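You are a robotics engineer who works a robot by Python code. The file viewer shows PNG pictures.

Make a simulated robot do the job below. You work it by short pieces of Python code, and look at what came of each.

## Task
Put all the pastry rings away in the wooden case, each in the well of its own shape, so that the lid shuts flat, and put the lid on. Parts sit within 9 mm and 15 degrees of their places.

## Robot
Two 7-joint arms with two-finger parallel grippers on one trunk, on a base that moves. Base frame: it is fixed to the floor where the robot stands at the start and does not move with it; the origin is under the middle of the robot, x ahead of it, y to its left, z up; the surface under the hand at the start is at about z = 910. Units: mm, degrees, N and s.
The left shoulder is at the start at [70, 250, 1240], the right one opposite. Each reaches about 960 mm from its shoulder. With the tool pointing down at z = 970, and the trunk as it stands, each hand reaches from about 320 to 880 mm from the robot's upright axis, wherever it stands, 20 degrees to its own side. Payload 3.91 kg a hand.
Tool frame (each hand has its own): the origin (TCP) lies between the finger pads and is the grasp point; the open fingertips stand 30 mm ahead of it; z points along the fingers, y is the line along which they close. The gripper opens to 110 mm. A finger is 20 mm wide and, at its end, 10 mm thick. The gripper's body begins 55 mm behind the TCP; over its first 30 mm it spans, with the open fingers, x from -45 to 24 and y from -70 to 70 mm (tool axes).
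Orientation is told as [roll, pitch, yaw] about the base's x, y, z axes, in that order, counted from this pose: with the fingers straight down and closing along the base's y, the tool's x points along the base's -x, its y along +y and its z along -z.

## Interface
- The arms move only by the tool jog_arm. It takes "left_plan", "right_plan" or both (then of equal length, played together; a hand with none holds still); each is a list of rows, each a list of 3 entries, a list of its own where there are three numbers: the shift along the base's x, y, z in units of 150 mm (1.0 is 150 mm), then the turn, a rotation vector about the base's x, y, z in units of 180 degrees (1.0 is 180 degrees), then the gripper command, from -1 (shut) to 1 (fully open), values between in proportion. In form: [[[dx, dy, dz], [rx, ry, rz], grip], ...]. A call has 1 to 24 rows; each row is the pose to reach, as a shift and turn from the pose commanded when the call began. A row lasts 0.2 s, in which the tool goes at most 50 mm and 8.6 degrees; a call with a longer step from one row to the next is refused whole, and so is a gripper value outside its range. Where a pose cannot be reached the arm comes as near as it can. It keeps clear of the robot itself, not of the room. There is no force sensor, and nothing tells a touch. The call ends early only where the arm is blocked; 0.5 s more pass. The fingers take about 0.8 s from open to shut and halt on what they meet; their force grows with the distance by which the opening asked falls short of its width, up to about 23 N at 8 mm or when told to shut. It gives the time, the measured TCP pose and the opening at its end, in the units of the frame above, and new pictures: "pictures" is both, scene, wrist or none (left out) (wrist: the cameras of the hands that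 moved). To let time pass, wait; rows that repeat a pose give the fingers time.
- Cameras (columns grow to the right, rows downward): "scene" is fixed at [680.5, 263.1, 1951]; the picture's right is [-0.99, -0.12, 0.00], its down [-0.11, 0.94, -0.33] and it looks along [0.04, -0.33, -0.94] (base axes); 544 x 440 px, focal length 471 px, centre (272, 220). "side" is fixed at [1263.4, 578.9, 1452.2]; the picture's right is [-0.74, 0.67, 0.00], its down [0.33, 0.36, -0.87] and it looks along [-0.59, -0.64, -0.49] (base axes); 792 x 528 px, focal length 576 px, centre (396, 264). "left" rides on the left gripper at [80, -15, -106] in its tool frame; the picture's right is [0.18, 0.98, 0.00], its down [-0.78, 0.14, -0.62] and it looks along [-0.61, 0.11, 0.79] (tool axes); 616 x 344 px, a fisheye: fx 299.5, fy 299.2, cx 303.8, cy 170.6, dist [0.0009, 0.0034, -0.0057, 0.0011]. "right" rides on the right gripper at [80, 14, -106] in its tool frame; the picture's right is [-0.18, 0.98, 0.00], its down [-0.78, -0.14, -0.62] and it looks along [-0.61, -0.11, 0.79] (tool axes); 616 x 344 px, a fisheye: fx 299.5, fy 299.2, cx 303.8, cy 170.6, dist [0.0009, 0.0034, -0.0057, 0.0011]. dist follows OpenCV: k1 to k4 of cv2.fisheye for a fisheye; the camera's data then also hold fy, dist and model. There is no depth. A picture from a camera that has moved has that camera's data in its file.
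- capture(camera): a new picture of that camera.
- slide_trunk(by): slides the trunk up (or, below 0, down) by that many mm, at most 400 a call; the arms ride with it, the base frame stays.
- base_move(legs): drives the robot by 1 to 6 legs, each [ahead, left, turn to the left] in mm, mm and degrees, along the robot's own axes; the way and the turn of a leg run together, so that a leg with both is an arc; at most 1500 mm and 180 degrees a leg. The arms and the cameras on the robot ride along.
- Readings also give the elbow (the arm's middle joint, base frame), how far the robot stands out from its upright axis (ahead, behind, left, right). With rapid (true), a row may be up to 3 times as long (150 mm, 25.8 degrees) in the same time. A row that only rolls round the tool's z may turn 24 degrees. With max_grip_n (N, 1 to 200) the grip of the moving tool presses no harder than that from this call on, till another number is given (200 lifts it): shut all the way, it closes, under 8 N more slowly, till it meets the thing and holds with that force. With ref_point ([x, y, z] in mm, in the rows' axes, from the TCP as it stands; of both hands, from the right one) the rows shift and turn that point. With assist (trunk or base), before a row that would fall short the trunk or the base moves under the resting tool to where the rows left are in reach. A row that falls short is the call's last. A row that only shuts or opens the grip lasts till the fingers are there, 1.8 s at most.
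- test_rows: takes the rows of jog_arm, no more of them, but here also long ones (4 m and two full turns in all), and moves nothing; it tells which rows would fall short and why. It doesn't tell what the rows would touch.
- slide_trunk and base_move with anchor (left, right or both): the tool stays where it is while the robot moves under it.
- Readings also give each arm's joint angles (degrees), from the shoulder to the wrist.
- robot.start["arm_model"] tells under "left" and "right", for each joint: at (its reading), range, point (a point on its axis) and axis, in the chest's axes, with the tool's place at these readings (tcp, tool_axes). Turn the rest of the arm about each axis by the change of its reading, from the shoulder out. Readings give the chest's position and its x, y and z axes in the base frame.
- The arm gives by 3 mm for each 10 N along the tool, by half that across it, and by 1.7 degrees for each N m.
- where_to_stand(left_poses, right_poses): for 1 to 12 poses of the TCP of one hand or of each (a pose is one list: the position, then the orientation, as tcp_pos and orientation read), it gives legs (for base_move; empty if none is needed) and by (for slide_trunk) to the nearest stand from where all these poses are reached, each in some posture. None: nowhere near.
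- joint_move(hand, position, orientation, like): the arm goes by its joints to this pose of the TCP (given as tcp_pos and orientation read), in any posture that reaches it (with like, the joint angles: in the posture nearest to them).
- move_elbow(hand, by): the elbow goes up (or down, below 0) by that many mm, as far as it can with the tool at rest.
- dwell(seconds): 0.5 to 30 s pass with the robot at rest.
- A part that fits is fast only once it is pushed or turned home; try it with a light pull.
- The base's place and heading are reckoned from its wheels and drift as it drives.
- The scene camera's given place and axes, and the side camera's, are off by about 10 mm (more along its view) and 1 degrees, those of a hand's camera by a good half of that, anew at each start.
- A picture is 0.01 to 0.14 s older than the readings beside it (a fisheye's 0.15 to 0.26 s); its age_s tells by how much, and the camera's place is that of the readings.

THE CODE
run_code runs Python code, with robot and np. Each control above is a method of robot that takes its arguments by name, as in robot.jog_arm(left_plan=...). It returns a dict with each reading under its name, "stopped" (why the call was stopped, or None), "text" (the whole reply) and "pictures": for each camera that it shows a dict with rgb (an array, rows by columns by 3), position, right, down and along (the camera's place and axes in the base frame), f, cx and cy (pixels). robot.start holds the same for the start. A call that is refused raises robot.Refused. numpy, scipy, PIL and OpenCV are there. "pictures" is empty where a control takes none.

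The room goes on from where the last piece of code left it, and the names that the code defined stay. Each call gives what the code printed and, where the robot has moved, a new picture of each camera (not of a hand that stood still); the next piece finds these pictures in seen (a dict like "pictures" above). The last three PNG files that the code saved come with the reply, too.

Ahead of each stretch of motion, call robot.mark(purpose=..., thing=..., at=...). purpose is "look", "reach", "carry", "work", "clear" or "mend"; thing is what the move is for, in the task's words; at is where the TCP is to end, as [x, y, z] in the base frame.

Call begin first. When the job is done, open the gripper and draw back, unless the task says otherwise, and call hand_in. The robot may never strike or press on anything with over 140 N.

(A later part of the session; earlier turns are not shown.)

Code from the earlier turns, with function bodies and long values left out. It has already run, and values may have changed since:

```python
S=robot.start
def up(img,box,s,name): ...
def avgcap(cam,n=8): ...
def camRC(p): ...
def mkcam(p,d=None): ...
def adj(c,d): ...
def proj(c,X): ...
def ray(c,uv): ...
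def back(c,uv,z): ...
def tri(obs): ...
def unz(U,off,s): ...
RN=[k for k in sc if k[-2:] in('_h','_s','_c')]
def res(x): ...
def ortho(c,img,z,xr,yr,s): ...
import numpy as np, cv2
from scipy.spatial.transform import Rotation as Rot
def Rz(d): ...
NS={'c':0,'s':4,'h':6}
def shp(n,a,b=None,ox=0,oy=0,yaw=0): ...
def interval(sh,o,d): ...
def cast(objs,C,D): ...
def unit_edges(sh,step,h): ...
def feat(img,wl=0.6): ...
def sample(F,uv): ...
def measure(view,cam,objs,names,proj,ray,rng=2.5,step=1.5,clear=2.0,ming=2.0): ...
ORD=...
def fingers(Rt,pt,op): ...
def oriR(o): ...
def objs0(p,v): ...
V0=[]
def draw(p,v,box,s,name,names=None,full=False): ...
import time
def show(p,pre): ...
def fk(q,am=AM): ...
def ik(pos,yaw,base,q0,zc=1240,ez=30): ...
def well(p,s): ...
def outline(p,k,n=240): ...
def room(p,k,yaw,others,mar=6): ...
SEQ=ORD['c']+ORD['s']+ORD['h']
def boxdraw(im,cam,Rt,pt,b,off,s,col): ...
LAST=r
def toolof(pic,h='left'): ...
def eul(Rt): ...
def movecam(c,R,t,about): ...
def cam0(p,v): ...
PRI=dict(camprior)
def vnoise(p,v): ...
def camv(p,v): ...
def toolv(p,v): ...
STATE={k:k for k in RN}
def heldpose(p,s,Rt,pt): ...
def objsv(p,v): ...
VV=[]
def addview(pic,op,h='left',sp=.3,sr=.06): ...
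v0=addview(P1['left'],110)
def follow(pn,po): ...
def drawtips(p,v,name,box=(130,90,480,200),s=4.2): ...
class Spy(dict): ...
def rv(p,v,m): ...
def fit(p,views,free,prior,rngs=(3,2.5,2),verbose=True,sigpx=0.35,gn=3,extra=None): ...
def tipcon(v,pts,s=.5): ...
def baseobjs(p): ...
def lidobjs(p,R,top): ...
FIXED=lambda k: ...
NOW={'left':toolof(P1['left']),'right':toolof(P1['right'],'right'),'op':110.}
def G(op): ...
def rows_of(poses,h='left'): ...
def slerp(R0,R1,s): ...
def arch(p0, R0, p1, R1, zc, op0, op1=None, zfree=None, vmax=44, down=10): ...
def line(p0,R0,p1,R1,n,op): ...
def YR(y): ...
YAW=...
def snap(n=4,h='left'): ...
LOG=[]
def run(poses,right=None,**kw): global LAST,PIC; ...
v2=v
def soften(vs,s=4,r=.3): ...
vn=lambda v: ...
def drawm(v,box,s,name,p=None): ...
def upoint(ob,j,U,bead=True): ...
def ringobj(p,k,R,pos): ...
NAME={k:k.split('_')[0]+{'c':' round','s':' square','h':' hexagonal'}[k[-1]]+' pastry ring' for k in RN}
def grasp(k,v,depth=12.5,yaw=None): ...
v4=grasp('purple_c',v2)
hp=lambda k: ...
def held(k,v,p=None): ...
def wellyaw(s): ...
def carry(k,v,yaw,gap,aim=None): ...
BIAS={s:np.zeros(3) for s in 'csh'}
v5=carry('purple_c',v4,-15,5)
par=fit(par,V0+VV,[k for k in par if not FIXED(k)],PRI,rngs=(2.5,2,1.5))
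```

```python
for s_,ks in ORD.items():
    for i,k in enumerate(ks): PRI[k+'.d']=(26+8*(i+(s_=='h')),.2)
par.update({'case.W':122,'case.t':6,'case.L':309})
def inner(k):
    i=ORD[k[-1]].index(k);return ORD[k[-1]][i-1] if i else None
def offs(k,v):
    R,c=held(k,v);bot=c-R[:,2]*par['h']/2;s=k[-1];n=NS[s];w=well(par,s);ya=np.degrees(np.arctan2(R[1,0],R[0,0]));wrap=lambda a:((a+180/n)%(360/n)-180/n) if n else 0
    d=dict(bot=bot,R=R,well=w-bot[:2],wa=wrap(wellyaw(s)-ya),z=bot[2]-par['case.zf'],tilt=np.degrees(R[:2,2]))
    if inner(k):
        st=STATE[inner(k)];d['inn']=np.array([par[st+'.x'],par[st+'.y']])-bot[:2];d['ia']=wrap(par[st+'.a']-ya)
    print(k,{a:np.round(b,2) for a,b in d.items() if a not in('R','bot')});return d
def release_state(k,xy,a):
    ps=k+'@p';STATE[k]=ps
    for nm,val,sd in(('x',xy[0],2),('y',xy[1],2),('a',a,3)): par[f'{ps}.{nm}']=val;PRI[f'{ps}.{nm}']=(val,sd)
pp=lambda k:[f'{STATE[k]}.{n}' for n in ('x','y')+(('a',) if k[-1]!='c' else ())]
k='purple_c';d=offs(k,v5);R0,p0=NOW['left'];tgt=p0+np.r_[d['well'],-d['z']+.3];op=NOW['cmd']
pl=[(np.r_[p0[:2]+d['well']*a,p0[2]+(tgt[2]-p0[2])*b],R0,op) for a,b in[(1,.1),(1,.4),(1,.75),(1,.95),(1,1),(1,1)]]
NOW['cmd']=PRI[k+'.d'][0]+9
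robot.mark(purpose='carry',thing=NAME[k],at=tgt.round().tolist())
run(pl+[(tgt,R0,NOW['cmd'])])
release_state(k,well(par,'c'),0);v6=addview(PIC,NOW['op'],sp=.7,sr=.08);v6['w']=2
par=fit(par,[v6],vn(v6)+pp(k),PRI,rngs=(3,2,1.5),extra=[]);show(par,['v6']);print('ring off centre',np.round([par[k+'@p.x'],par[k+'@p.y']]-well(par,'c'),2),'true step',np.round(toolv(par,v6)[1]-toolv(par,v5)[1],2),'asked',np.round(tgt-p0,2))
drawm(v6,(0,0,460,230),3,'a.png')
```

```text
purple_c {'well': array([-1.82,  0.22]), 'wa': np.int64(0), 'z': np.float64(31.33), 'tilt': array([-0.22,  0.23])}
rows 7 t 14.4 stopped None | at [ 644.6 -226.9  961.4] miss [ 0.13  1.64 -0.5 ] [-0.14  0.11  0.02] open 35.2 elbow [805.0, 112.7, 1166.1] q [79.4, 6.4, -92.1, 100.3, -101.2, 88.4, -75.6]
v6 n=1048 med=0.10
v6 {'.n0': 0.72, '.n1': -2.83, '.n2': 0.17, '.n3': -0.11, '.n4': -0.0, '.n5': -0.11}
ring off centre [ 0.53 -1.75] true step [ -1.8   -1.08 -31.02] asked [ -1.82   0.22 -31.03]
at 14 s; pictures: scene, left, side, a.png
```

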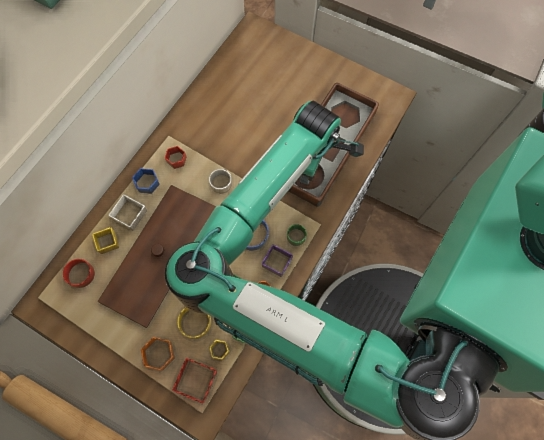

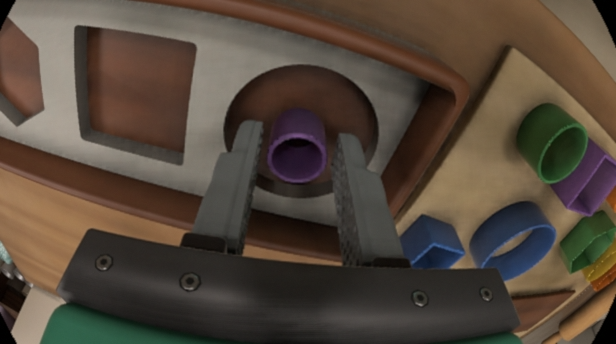

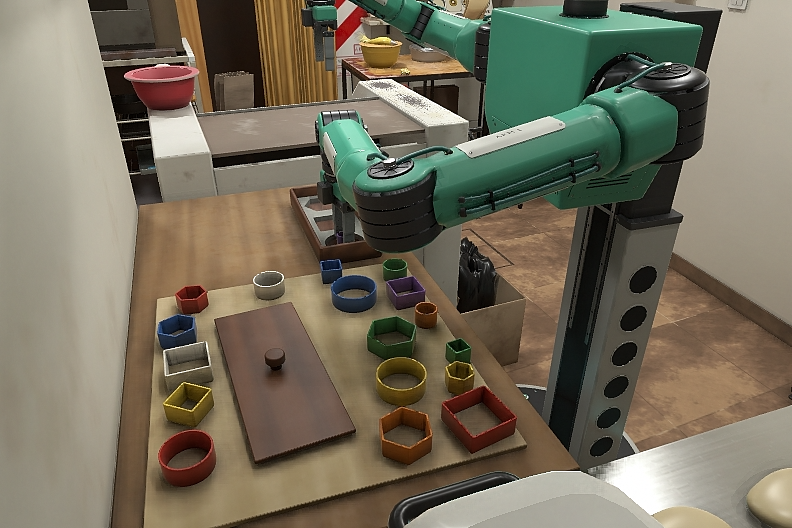

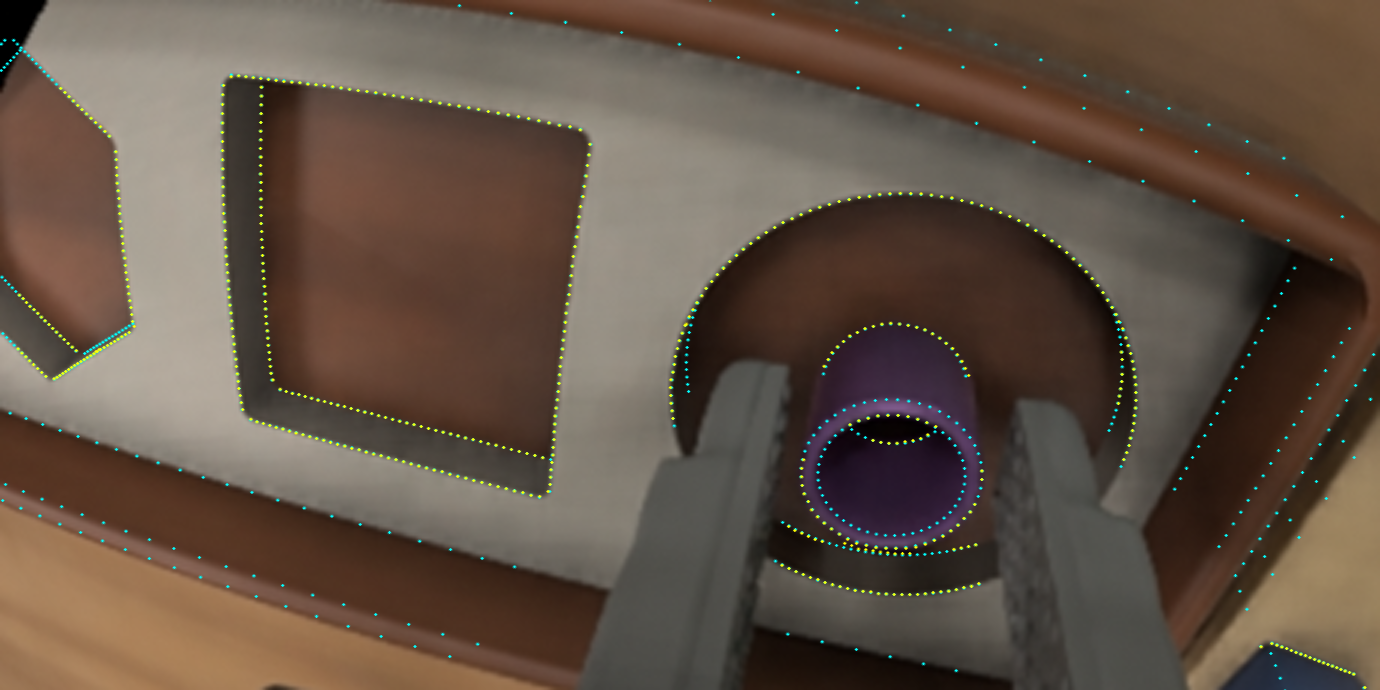

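```python
for (Rt,pt,a,b),vv in zip(LOG,(v2,v4,v5,v6)):
    Rv,pv=toolv(par,vv);print('cam',np.round(pt,1),np.round(eul(Rt),2),'read',a,b,'vision',np.round(pv,1),np.round(eul(Rv),2))
print(LAST['text'])
for i in range(3):
    p_=robot.capture(camera='left')['pictures']['left'];print(p_['position'],p_['age_s'])
print(seen['left']['position'])
def fkw(r):
    R,p,_=fk(r['left_joint angles']);A=np.array(r['chest axes']).T;return A@p+r['chest position'],eul(A@R)
print(fkw(LAST),fkw(S))
```

```text
cam [1014.1  203.5  987.5] [ 0.05 -0.09 -5.04] read [1014.4, 204.2, 986.9] [0.0, 0.0, -5.0] vision [1014.1  203.4  987.5] [ 0.05  0.   -4.99]
cam [1011.8  203.3  964.4] [ 0.06  0.02 -4.88] read [1011.6, 204.3, 963.0] [0.1, 0.1, -5.0] vision [1011.8  203.4  964. ] [ 0.09  0.03 -4.9 ]
cam [ 646.3 -228.8  992.9] [ 1.000e-02 -6.000e-02 -1.499e+01] read [645.8, -227.6, 993.3] [0.0, -0.1, -15.0] vision [ 647.2 -228.7  992.5] [-4.000e-02  1.000e-02 -1.504e+01]
cam [ 644.6 -226.9  961.4] [ -0.16   0.   -14.97] read [644.6, -227.3, 960.0] [-0.3, -0.1, -15.0] vision [ 645.4 -229.8  961.5] [ -0.26  -0.03 -15.08]
time_s: 14.4
left_tcp_pos: [644.6, -227.3, 960.0]
left_orientation: [-0.3, -0.1, -15.0]
left_opening: 35.2
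left_joint angles: [79.4, 6.4, -92.1, 100.3, -101.2, 88.4, -75.6]
left_elbow: [805.0, 112.7, 1166.1]
right_tcp_pos: [420.2, -570.7, 1216.6]
right_orientation: [0.2, 0.2, -25.1]
right_opening: 109.9
right_joint angles: [89.6, 88.5, -61.9, 115.4, -77.4, 114.8, -150.3]
right_elbow: [84.9, -569.4, 1250.7]
left joints allow a turn about the tool's z of: [90.0, -260.0]
trunk travel left (down, up): [-675.0, 265.0]
robot x, y, heading: [271.5, 56.4, -25.2]
stands out: [532.0, 290.0, 329.0, 722.0]
chest position: [272.9, 52.6, 1239.7]
chest axes: [[0.905, -0.4254, -0.0032], [0.4254, 0.905, 0.0021], [0.002, -0.0032, 1.0]]
[ 563.7 -220.  1067.4] 0.226
[ 563.7 -220.  1067.4] 0.226
[ 563.7 -220.  1067.4] 0.226
[ 563.7 -220.  1067.4]
(array([ 640.90102721, -225.54983945,  963.62936779]), array([ -0.27715649,  -0.20429493, -14.99644549])) (array([ 561.53261224,  157.6355572 , 1197.15157364]), array([-0.02182002, -0.06985192,  0.05598455]))
at 14 s; pictures: none, as the robot has not moved
```

```python
for vv in(v5,v6):
  for names in(['plate'],[k for k in RN if k!='purple_c']+['brd'],RN+['plate','brd']):
    old=vv['names'];vv['names']=names
    q=fit(par,[vv],vn(vv)+(pp('purple_c') if vv is v6 else []),soften([vv],5,1),rngs=(2,1.5),extra=[],verbose=False)
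    print(vv['id'],names[-1],len(vv['_r']),round(np.median(abs(vv['_r'])),3),np.round([q[k] for k in vn(vv)],2),np.round([fit.sd[k] for k in vn(vv)],2));vv['names']=old
drawm(v6,(370,30,616,290),4.5,'b.png',q)
```

```text
v5 plate 498 0.079 [ 0.86  0.1  -0.37 -0.03  0.11 -0.06] [0.1  0.06 0.11 0.04 0.07 0.03]
v5 brd 834 0.108 [ 0.87  0.07 -0.28 -0.03  0.1  -0.04] [0.12 0.1  0.14 0.03 0.03 0.02]
v5 brd 1390 0.095 [ 0.84  0.11 -0.34 -0.03  0.09 -0.06] [0.04 0.04 0.03 0.02 0.03 0.01]
v6 plate 465 0.078 [ 0.71 -2.83  0.25 -0.07  0.04 -0.1 ] [0.05 0.04 0.08 0.04 0.06 0.02]
v6 brd 517 0.128 [ 0.71 -2.73  0.06 -0.11 -0.04 -0.12] [0.13 0.12 0.15 0.04 0.04 0.03]
v6 brd 1051 0.105 [ 0.71 -2.83  0.17 -0.11 -0.01 -0.11] [0.03 0.03 0.03 0.02 0.03 0.01]
at 14 s; pictures: b.png
```

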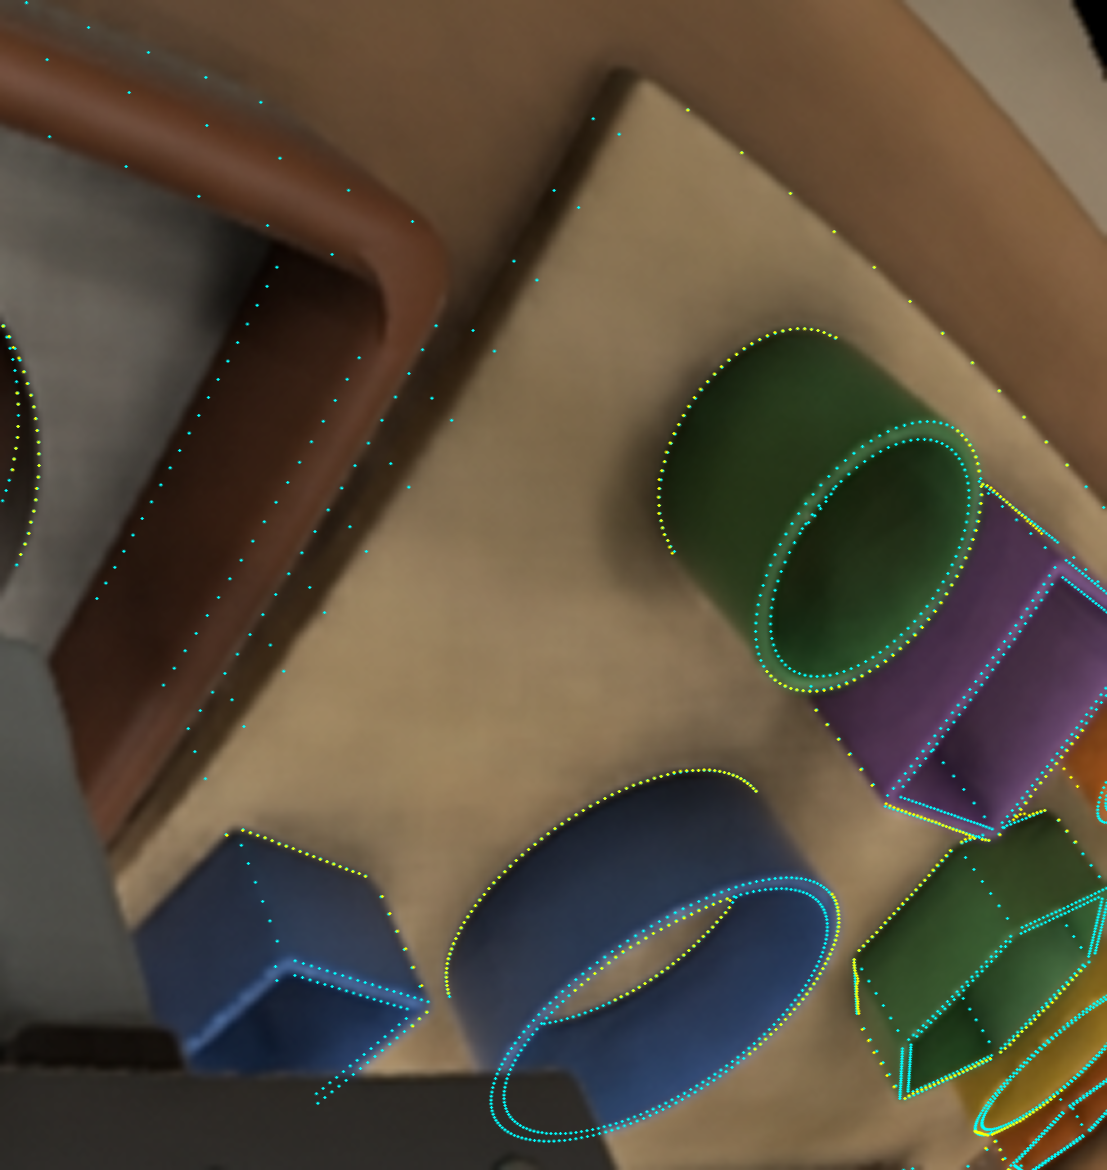

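```python
CMD={'R':YR(-15),'p':np.array([644.6,-229.2,961.4])};ERR=[]
def rows_of(poses,h='left'):
    R0,p0=(CMD['R'],CMD['p']) if h=='left' else NOW[h]
    return [[((np.array(p)-p0)/150).tolist(),(Rot.from_matrix(R@R0.T).as_rotvec()/np.pi).tolist(),G(op)] for p,R,op in poses]
def run(poses,**kw):
    global LAST,PIC
    n=0
    while len(poses):
        part,poses=poses[:24],poses[24:];n+=len(part)
        r=robot.jog_arm(left_plan=rows_of(part),**kw);LAST=r;CMD['p']=np.array(part[-1][0],float);CMD['R']=part[-1][1]
        if r['stopped']: print('STOPPED',r['text']);raise RuntimeError('stopped')
    PIC=snap();NOW['left']=toolof(PIC);NOW['op']=r['left_opening']
    print(f"rows {n} t {r['time_s']} open {r['left_opening']} elbow {r['left_elbow']} q {r['left_joint angles']}")
    return r
def look(free=(),tag='',rngs=(3.5,2.5,1.5,1.5)):
    global par
    v=addview(PIC,NOW['op'],sp=1.3,sr=.15);v['w']=2;i=v['id'];v['tag']=tag
    for j in range(3): m=.6*(CMD['p'][j]-v['tool'][1][j]);par[f'{i}.n{j}']=m;PRI[f'{i}.n{j}']=(m,.9)
    par=fit(par,[v],vn(v)+list(free),PRI,rngs=rngs,extra=[],verbose=False)
    Rt,pt=toolv(par,v);e=pt-CMD['p'];er=Rot.from_matrix(Rt@CMD['R'].T).as_rotvec(degrees=True);ERR.append((tag,CMD['p'].copy(),e,er));v['cmd']=(CMD['R'],CMD['p'].copy())
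    print(f"  {i} {tag} n={len(v['_r'])} med={np.median(abs(v['_r'])):.2f} true-cmd {np.round(e,2)} {np.round(er,2)} true-read {np.round(pt-v['tool'][1],2)}",{k:round(float(par[k]),2) for k in free})
    return v
def pick(k,depth=12.5,mar=14):
    n=NS[k[-1]];yaw=YAW[k]
    if n: yaw+=(par[k+'.a']-90-yaw+180/n)%(360/n)-180/n
    d=PRI[k+'.d'][0];tgt=np.array([par[k+'.x'],par[k+'.y'],par['zb']+par['h']-depth+30]);R1=YR(yaw)
    pl=arch(CMD['p'],CMD['R'],tgt,R1,1018,NOW['cmd'],d+mar,zfree=988,down=26)
    # the first rows draw the hand clear of the case, the rest reach for the ring
    NOW['cmd']=d-4
    robot.mark(purpose='reach',thing=NAME[k],at=tgt.round().tolist())
    run(pl+[(tgt,R1,d+mar),(tgt,R1,NOW['cmd'])])
    hs=k+'@h';STATE[k]=hs
    for nm,val,sd in(('x',0,1.5),('y',0,.6),('z',par['zb']+par['h']/2-tgt[2],1),('a',par[k+'.a']-yaw if n else 0,1),('rx',0,.4),('ry',0,.7)): par[f'{hs}.{nm}']=val;PRI[f'{hs}.{nm}']=(val,sd)
    if n: a=round(par[hs+'.a']/30)*30.;par[hs+'.a']=a;PRI[hs+'.a']=(a,.7)
    v=look(hp(k),'grasp '+k)
    R,c=held(k,v);print('  bottom over board',round(c[2]-par['h']/2-par['zb'],2))
    assert d-2<NOW['op']<d+3.5,'odd opening'
    # the ring stood on the board when gripped: that fixes its height in the hand
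    z=par['zb']+par['h']/2-toolv(par,v)[1][2];PRI[hs+'.z']=(z,.3)
    return v
def placed_xy(k): return np.array([par[STATE[k]+'.x'],par[STATE[k]+'.y']])
def carry(k,yaw,gap=3.5):
    s=k[-1];hs=k+'@h';n=NS[s];inn=inner(k)
    if n:
        y=wellyaw(s)
        if inn: y+=.6*((par[STATE[inn]+'.a']-y+180/n)%(360/n)-180/n)
        yaw+=(y-par[hs+'.a']-yaw+180/n)%(360/n)-180/n
    R1=YR(yaw);R,c=heldpose(par,hs,R1,np.zeros(3));bot=c-R[:,2]*par['h']/2
    aim=placed_xy(inn) if inn else well(par,s)
    tgt=np.r_[aim,par['case.zf']+par['h']+gap]-bot-BIAS[s]
    pl=arch(CMD['p'],CMD['R'],tgt,R1,1024,NOW['cmd'],zfree=CMD['p'][2]+38,down=14)
    robot.mark(purpose='carry',thing=NAME[k],at=(tgt-[0,0,par['h']+gap]).round().tolist())
    run(pl);v=look(hp(k),'hover '+k);return v
BIAS['c']=np.array([.7,.3,0])
k='orange_c';vg=pick(k);vh=carry(k,-15);d=offs(k,vh)
drawm(vg,(180,40,420,220),5,'a.png');drawm(vh,(180,20,420,220),5,'b.png')
```

```text
rows 14 t 18.2 open 35.5 elbow [795.7, 426.0, 1180.3] q [76.4, 53.2, -91.9, 134.4, -105.0, 86.4, -78.4]
  v7 grasp orange_c n=855 med=0.16 true-cmd [0.25 1.46 0.1 ] [-0.33  0.   -0.3 ] true-read [ 0.98 -0.73  1.56] {'orange_c@h.x': 0.53, 'orange_c@h.y': 0.21, 'orange_c@h.z': -31.37, 'orange_c@h.rx': -0.14, 'orange_c@h.ry': -0.08}
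  bottom over board -0.0
rows 12 t 21.0 open 35.5 elbow [807.8, 108.7, 1182.3] q [81.3, 6.3, -89.9, 101.0, -99.0, 90.3, -75.2]
  v8 hover orange_c n=1410 med=0.09 true-cmd [1.28 0.68 2.54] [-0.46  0.08 -0.11] true-read [ 2.26 -0.47  3.12] {'orange_c@h.x': 0.25, 'orange_c@h.y': 0.05, 'orange_c@h.z': -30.9, 'orange_c@h.rx': -0.05, 'orange_c@h.ry': 0.38}
orange_c {'well': array([-0.63,  1.76]), 'wa': np.int64(0), 'z': np.float64(34.06), 'tilt': array([0.46, 0.41]), 'inn': array([-0.1 ,  0.01]), 'ia': np.int64(0)}
at 21 s; pictures: scene, left, side, a.png, b.png
```

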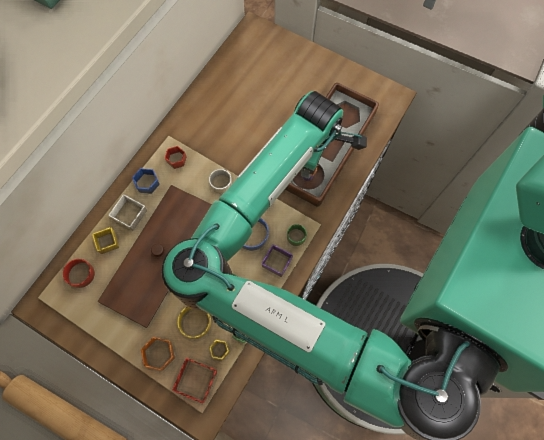

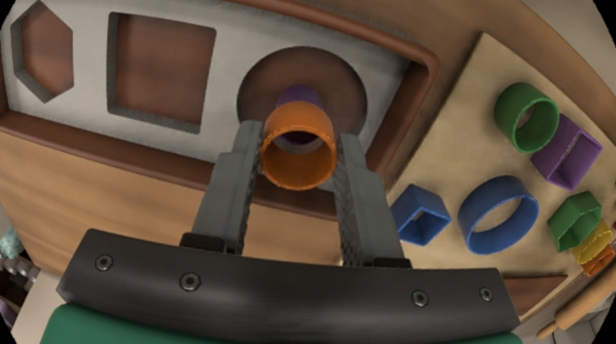

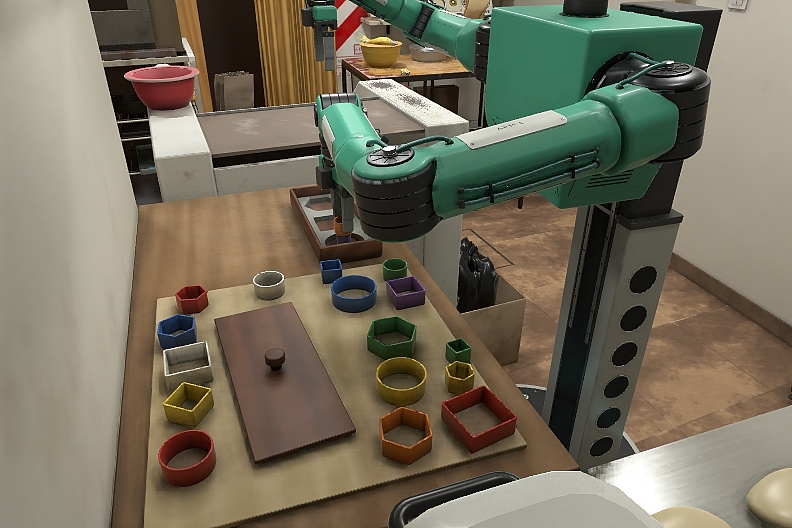

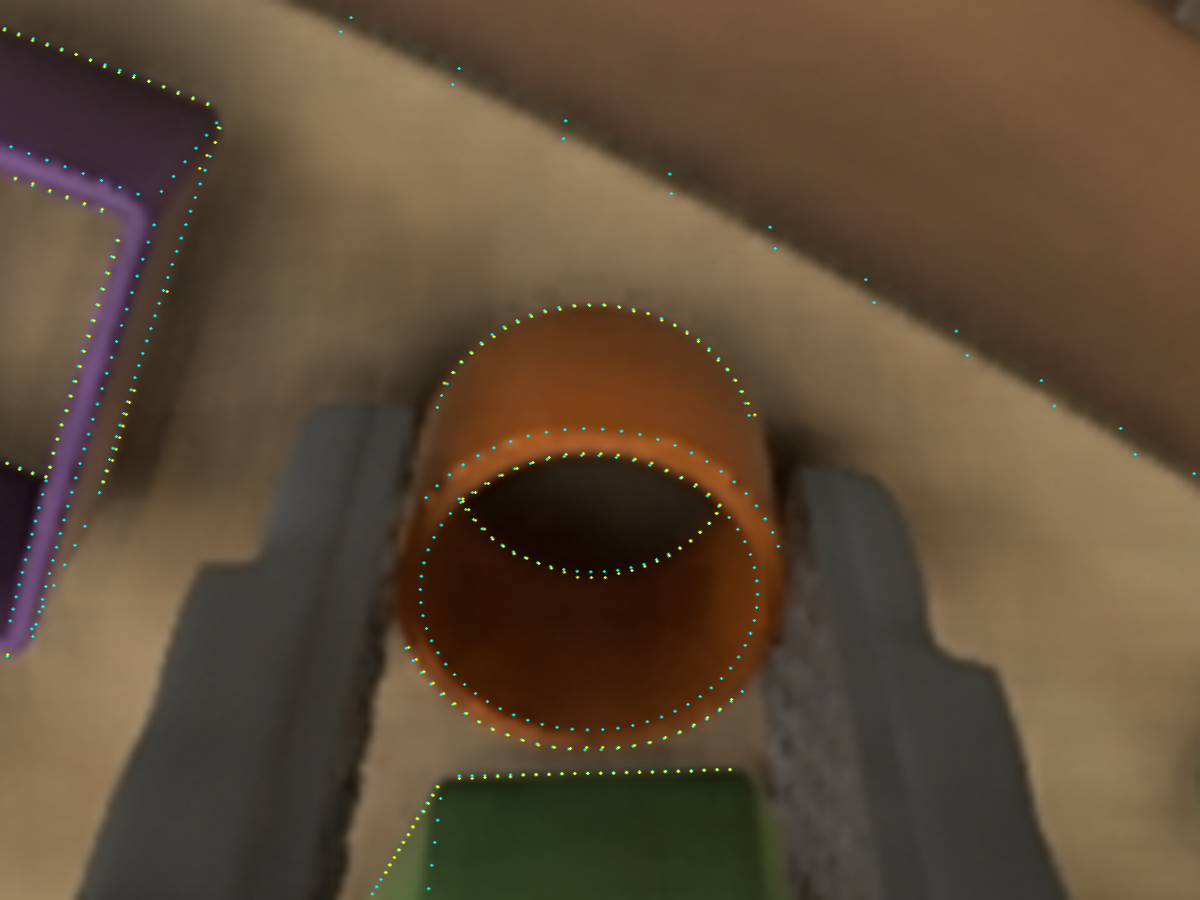

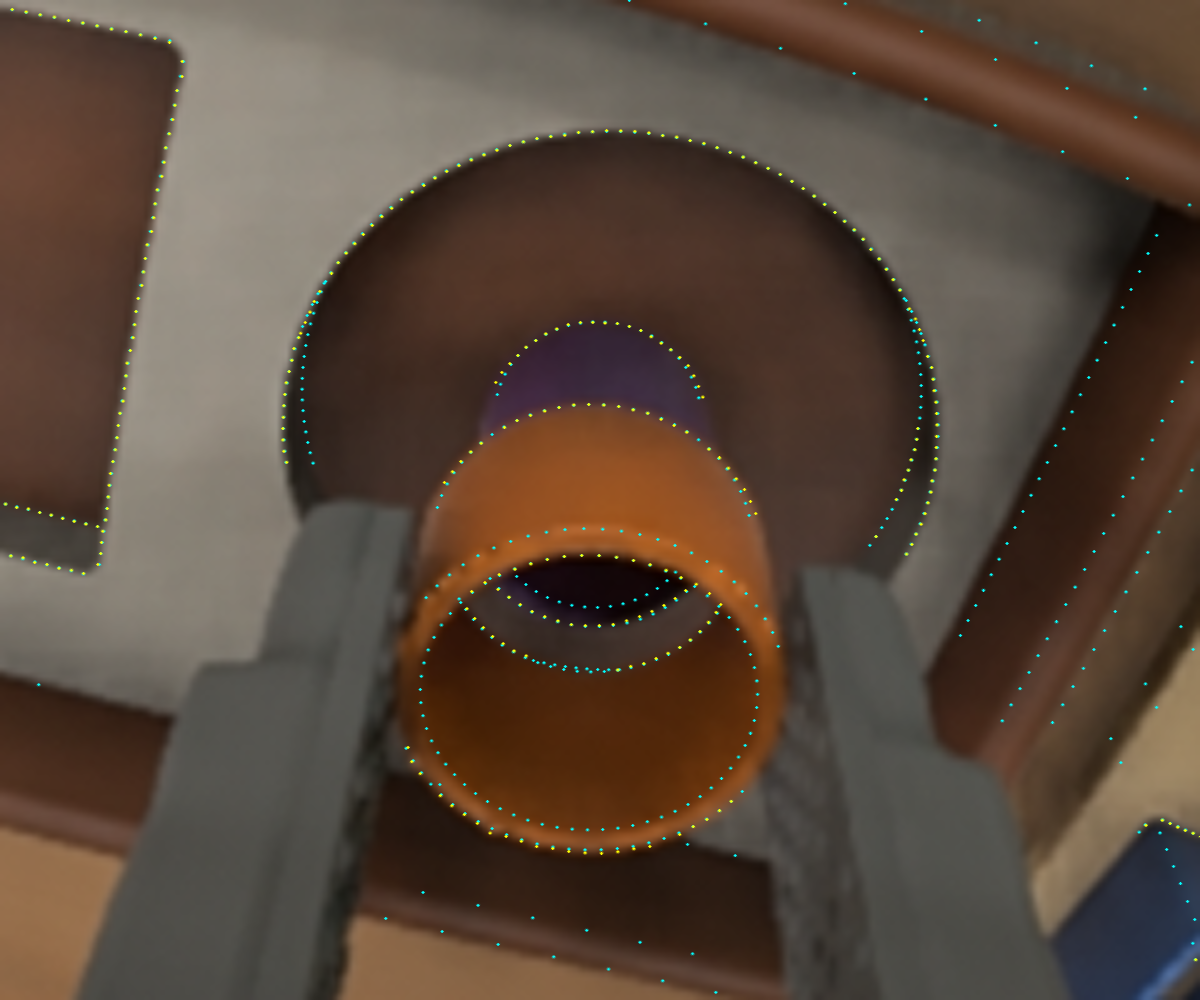

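```python
def lower(k,v,d,expect=np.zeros(2)):
    R0,p0=CMD['R'],CMD['p'].copy();op=NOW['cmd'];Z=d['z']-.2;h=par['h'];inn=inner(k)
    e1,a1=(d['inn'],d['ia']) if inn else (d['well'],d['wa']);e2,a2=d['well'],d['wa'];gap=d['z']-h
    if np.linalg.norm(e1)<.35: e1=e1*0
    e2=e2-expect
    steps=[(min(gap*.3,2),0),(gap+2.5,0),(gap+9,.7),(gap+(Z-gap)*.68,1),(Z-2.5,1),(Z,1)]
    pl=[(p0+np.r_[e1+(e2-e1)*f,-z],Rz(a1+(a2-a1)*f)@R0,op) for z,f in steps]
    robot.mark(purpose='carry',thing=NAME[k],at=pl[-1][0].round().tolist())
    run(pl);hs=k+'@h';before={n:par[n] for n in hp(k)}
    PRI[hs+'.z']=(par[hs+'.z'],1.0);PRI[hs+'.ry']=(par[hs+'.ry'],1.5)
    v=look(hp(k)+(pp(inn) if inn else []),'down '+k);d2=offs(k,v)
    d2['slip']=max(abs(par[n]-before[n]) for n in before);print('  slip',round(d2['slip'],2));return v,d2
def letgo(k,d,extra=8.5):
    R0,p0=CMD['R'],CMD['p'].copy();pl=[]
    if d['z']>1.5: p0[2]-=d['z']-.3;pl=[(p0,R0,NOW['cmd'])]
    NOW['cmd']=PRI[k+'.d'][0]+extra
    robot.mark(purpose='clear',thing=NAME[k],at=p0.round().tolist())
    run(pl+[(p0,R0,NOW['cmd'])])
    release_state(k,d['bot'][:2],np.degrees(np.arctan2(d['R'][1,0],d['R'][0,0])) if k[-1]!='c' else 0)
    inn=inner(k);v=look(pp(k)+(pp(inn) if inn else []),'free '+k);n=NS[k[-1]]
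    print('  off centre',np.round(placed_xy(k)-well(par,k[-1]),2),round((par[STATE[k]+'.a']-wellyaw(k[-1])+180/n)%(360/n)-180/n,2) if n else '')
    for nm in pp(k): PRI[nm]=(par[nm],1.)
    return v
vd,d2=lower(k,vh,d);drawm(vd,(180,20,420,220),5,'a.png')
```

```text
rows 6 t 22.6 open 35.5 elbow [805.6, 112.1, 1163.9] q [79.0, 6.6, -92.2, 100.6, -101.7, 88.0, -75.5]
  v9 down orange_c n=1039 med=0.11 true-cmd [0.41 0.64 1.99] [-0.48  0.1  -0.15] true-read [ 1.13 -0.63 -0.71] {'orange_c@h.x': -0.11, 'orange_c@h.y': 0.14, 'orange_c@h.z': -30.21, 'orange_c@h.rx': -0.23, 'orange_c@h.ry': -0.15, 'purple_c@p.x': 645.11, 'purple_c@p.y': -228.53}
orange_c {'well': array([ 1.09, -0.05]), 'wa': np.int64(0), 'z': np.float64(0.33), 'tilt': array([0.02, 0.74]), 'inn': array([ 0.83, -0.14]), 'ia': np.int64(0)}
  slip 0.68
at 23 s; pictures: scene, left, side, a.png
```

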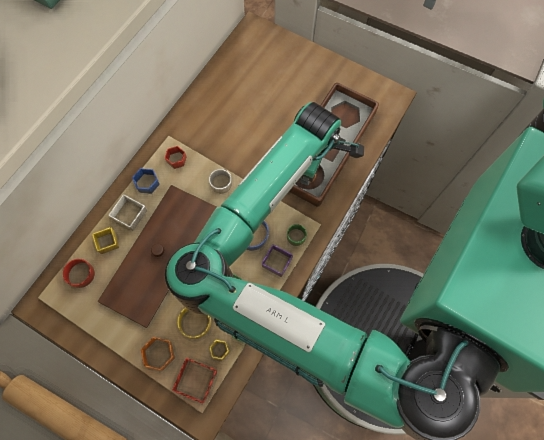

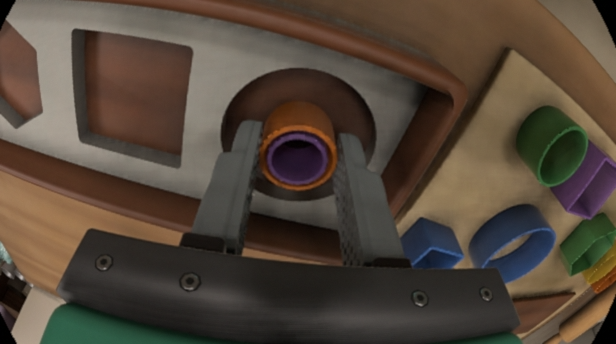

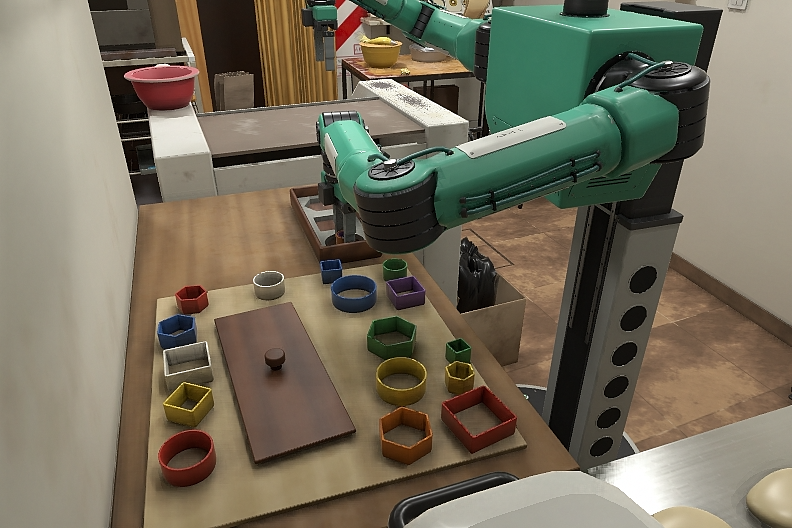

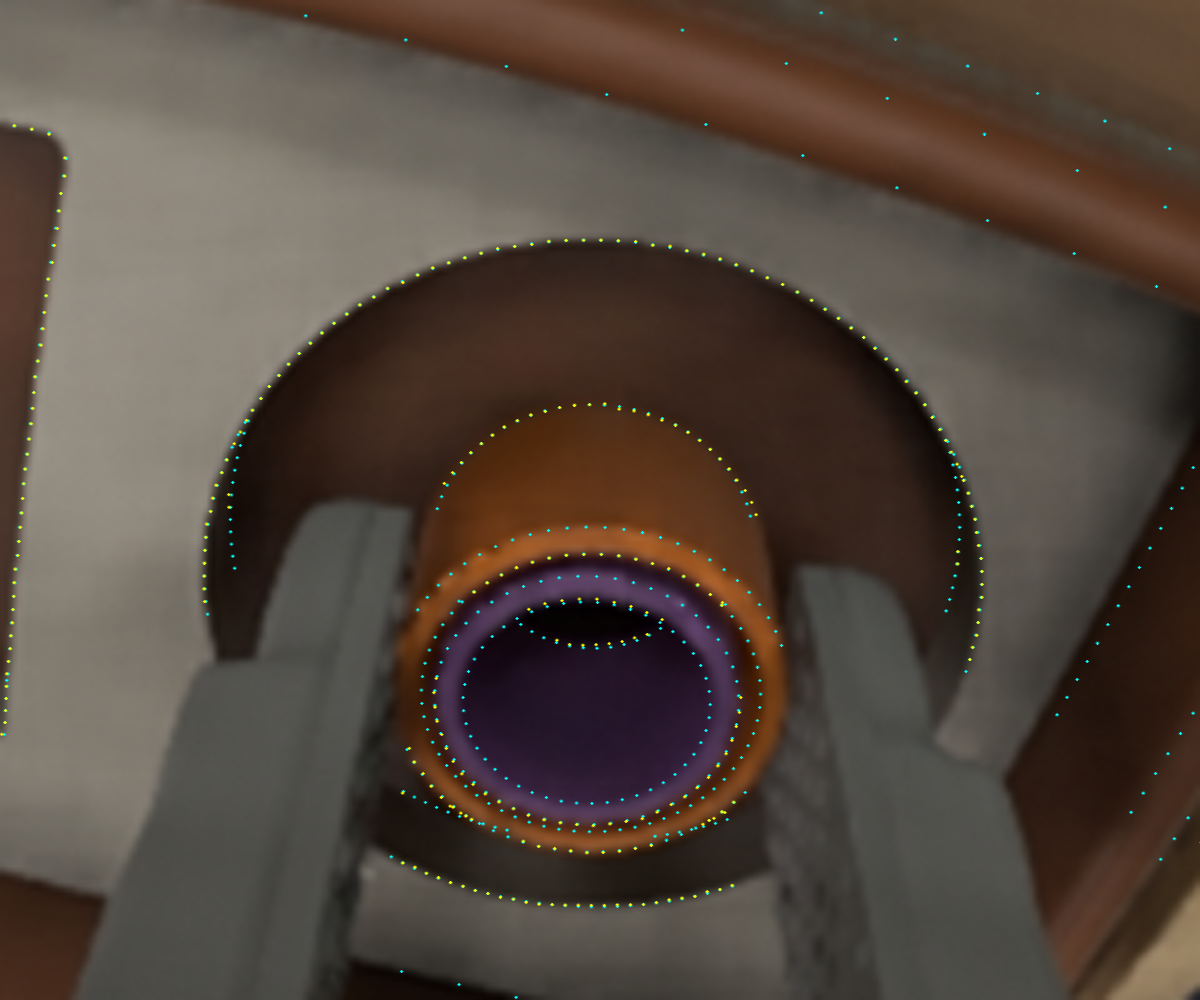

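```python
vf=letgo('orange_c',d2)
def refit(vs=None,rngs=(1.5,)):
    global par
    vs=V0+VV if vs is None else vs;ids={v.get('id') for v in vs}
    fr=[k for k in par if not FIXED(k) and not(k.endswith('.a') and '_c@' in k) and not(k[0]=='v' and k.split('.')[0] not in ids)]
    t0=time.time();par=fit(par,vs,fr,PRI,rngs=rngs,verbose=False,gn=2);print('refit',round(time.time()-t0),'s')
for vv in(v2,v4,v5,v6): PRI.update(soften([vv],1.3,.15))
PRI['orange_c@h.z']=(-31.37,.5)
refit(rngs=(1.5,1.5));show(par,['z','h','t','e.','case','wc','left','orange_c@','purple_c@'])
CMD['R']=Rot.from_rotvec(np.radians([-.4,.05,-.15])).as_matrix()@CMD['R'];CMD['p']=CMD['p']+[.6,.6,1.5];BIAS['c']=np.array([.3,0,.3])
k='green_c';vg=pick(k);vh=carry(k,0);d=offs(k,vh)
drawm(vh,(180,20,420,220),5,'b.png')
```

```text
rows 1 t 23.2 open 42.7 elbow [803.9, 110.9, 1163.9] q [78.9, 6.6, -92.3, 100.6, -101.7, 88.0, -75.5]
  v10 free orange_c n=1025 med=0.12 true-cmd [0.72 1.41 0.88] [-0.48  0.11 -0.12] true-read [ 0.54 -0.4   0.24] {'orange_c@p.x': 644.35, 'orange_c@p.y': -228.27, 'purple_c@p.x': 645.02, 'purple_c@p.y': -228.57}
  off centre [-1.03  0.16] 
refit 10 s
z {'b': 916.66}
h {'': 27.66}
t {'': 1.43}
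e. {'o': 0.83, 'i': -0.07}
case {'.x': 607.26, '.y': -318.73, '.a': -22.84, '.W': 122.0, '.L': 309.0, '.t': 6.0, '.zp': 926.81, '.zf': 914.91, '.b': 5.0, '.r': 22.0}
wc {'.y': 97.72, '.x': 0.05, '.d': 78.28}
left {'.0': 3.38, '.1': -5.07, '.2': 11.67, '.3': -0.51, '.4': 0.17, '.5': -0.74}
orange_c@ {'h.x': 0.4, 'h.y': 0.16, 'h.z': -30.94, 'h.a': 0.0, 'h.rx': -0.23, 'h.ry': 0.24, 'p.x': 644.28, 'p.y': -228.53, 'p.a': 0.0}
purple_c@ {'h.x': 0.43, 'h.y': 0.16, 'h.z': -32.21, 'h.a': 0.0, 'h.rx': -0.15, 'h.ry': -0.04, 'p.x': 644.91, 'p.y': -228.75, 'p.a': 0.0}
rows 11 t 26.4 open 43.5 elbow [831.6, 257.8, 1156.2] q [76.5, 27.9, -92.0, 124.4, -104.5, 90.2, -43.2]
  v11 grasp green_c n=327 med=0.11 true-cmd [ 1.04  0.08 -2.97] [ 0.52 -0.07  0.08] true-read [-1.15 -2.26 -1.4 ] {'green_c@h.x': 0.01, 'green_c@h.y': 0.32, 'green_c@h.z': -29.21, 'green_c@h.rx': -0.05, 'green_c@h.ry': -0.79}
  bottom over board -0.85
rows 9 t 28.7 open 43.5 elbow [806.7, 107.5, 1179.6] q [80.9, 6.0, -90.3, 100.6, -99.0, 90.6, -60.5]
  v12 hover green_c n=989 med=0.12 true-cmd [ 0.95 -0.25 -1.15] [ 0.28  0.22 -0.18] true-read [ 1.21  0.12 -0.46] {'green_c@h.x': -1.19, 'green_c@h.y': 0.14, 'green_c@h.z': -27.64, 'green_c@h.rx': -0.32, 'green_c@h.ry': 0.34}
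green_c {'well': array([1.92, 0.13]), 'wa': np.int64(0), 'z': np.float64(31.29), 'tilt': array([0.56, 0.04]), 'inn': array([0.98, 0.29]), 'ia': np.int64(0)}
at 29 s; pictures: scene, left, side, b.png
```

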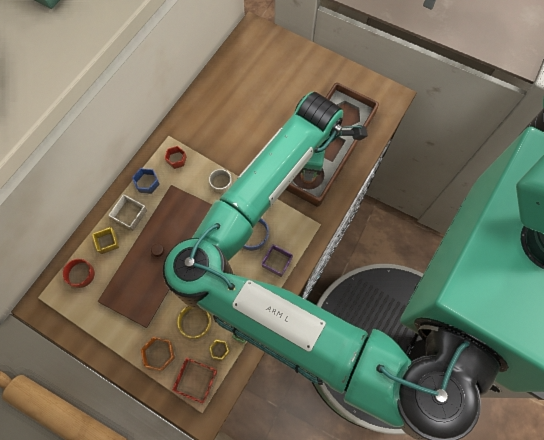

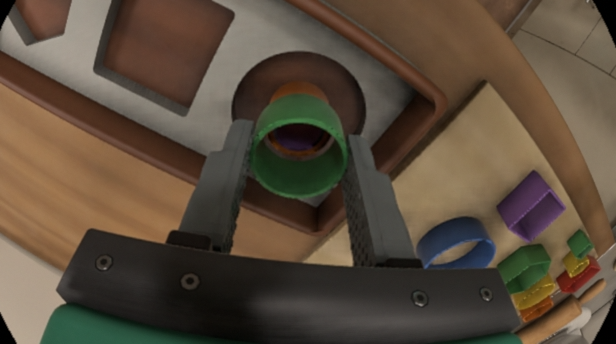

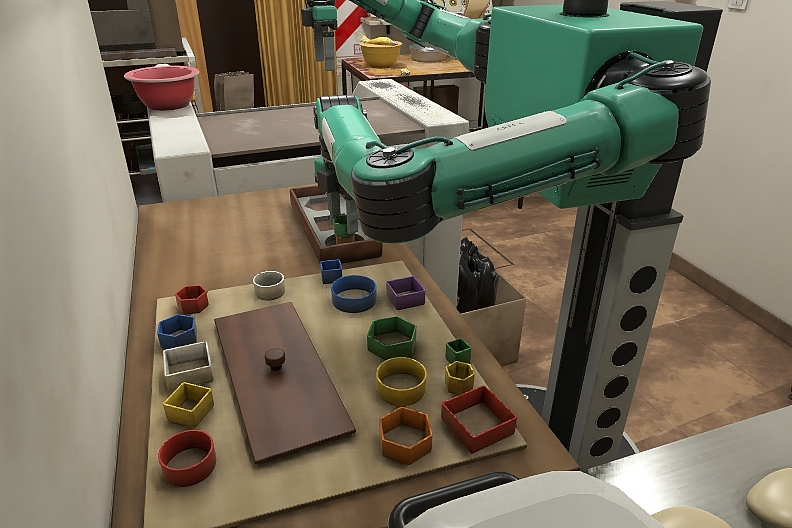

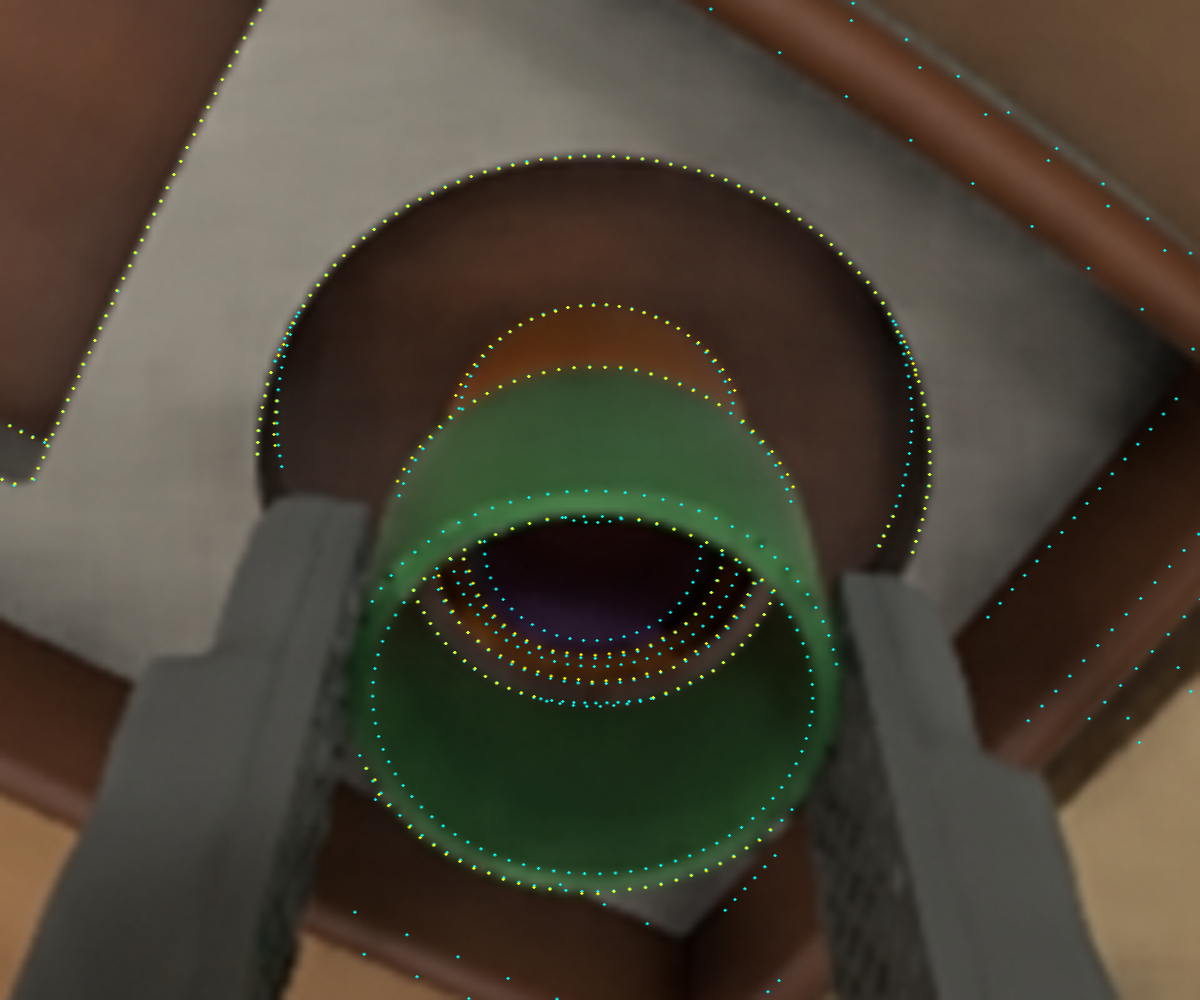

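```python
def settle(k,v):
    # depth along the line of sight is weak: take the mean of the picture's value and the one from standing on the board
    global par
    hs=k+'@h';par[hs+'.z']=.5*(par[hs+'.z']+PRI[hs+'.z'][0])
    par=fit(par,[v],vn(v)+[n for n in hp(k) if not n.endswith('.z')],PRI,rngs=(1.5,),extra=[],verbose=False)
    return offs(k,v)
d=settle(k,vh)
vd,d2=lower(k,vh,d);drawm(vd,(180,20,420,220),5,'a.png')
```

```text
green_c {'well': array([1.72, 0.07]), 'wa': np.int64(0), 'z': np.float64(30.93), 'tilt': array([ 0.52, -0.  ]), 'inn': array([0.78, 0.23]), 'ia': np.int64(0)}
rows 6 t 30.1 open 43.5 elbow [805.7, 104.9, 1160.6] q [78.8, 6.2, -92.5, 99.6, -101.5, 88.4, -61.1]
  v13 down green_c n=829 med=0.11 true-cmd [ 0.76 -0.37  0.53] [ 0.34  0.25 -0.22] true-read [ 1.45 -1.99  0.46] {'green_c@h.x': -1.37, 'green_c@h.y': 0.15, 'green_c@h.z': -27.36, 'green_c@h.rx': -0.28, 'green_c@h.ry': 0.05, 'orange_c@p.x': 644.33, 'orange_c@p.y': -228.51}
green_c {'well': array([0.53, 0.11]), 'wa': np.int64(0), 'z': np.float64(2.52), 'tilt': array([ 0.3 , -0.06]), 'inn': array([-0.37,  0.29]), 'ia': np.int64(0)}
  slip 0.64
at 30 s; pictures: scene, left, side, a.png
```

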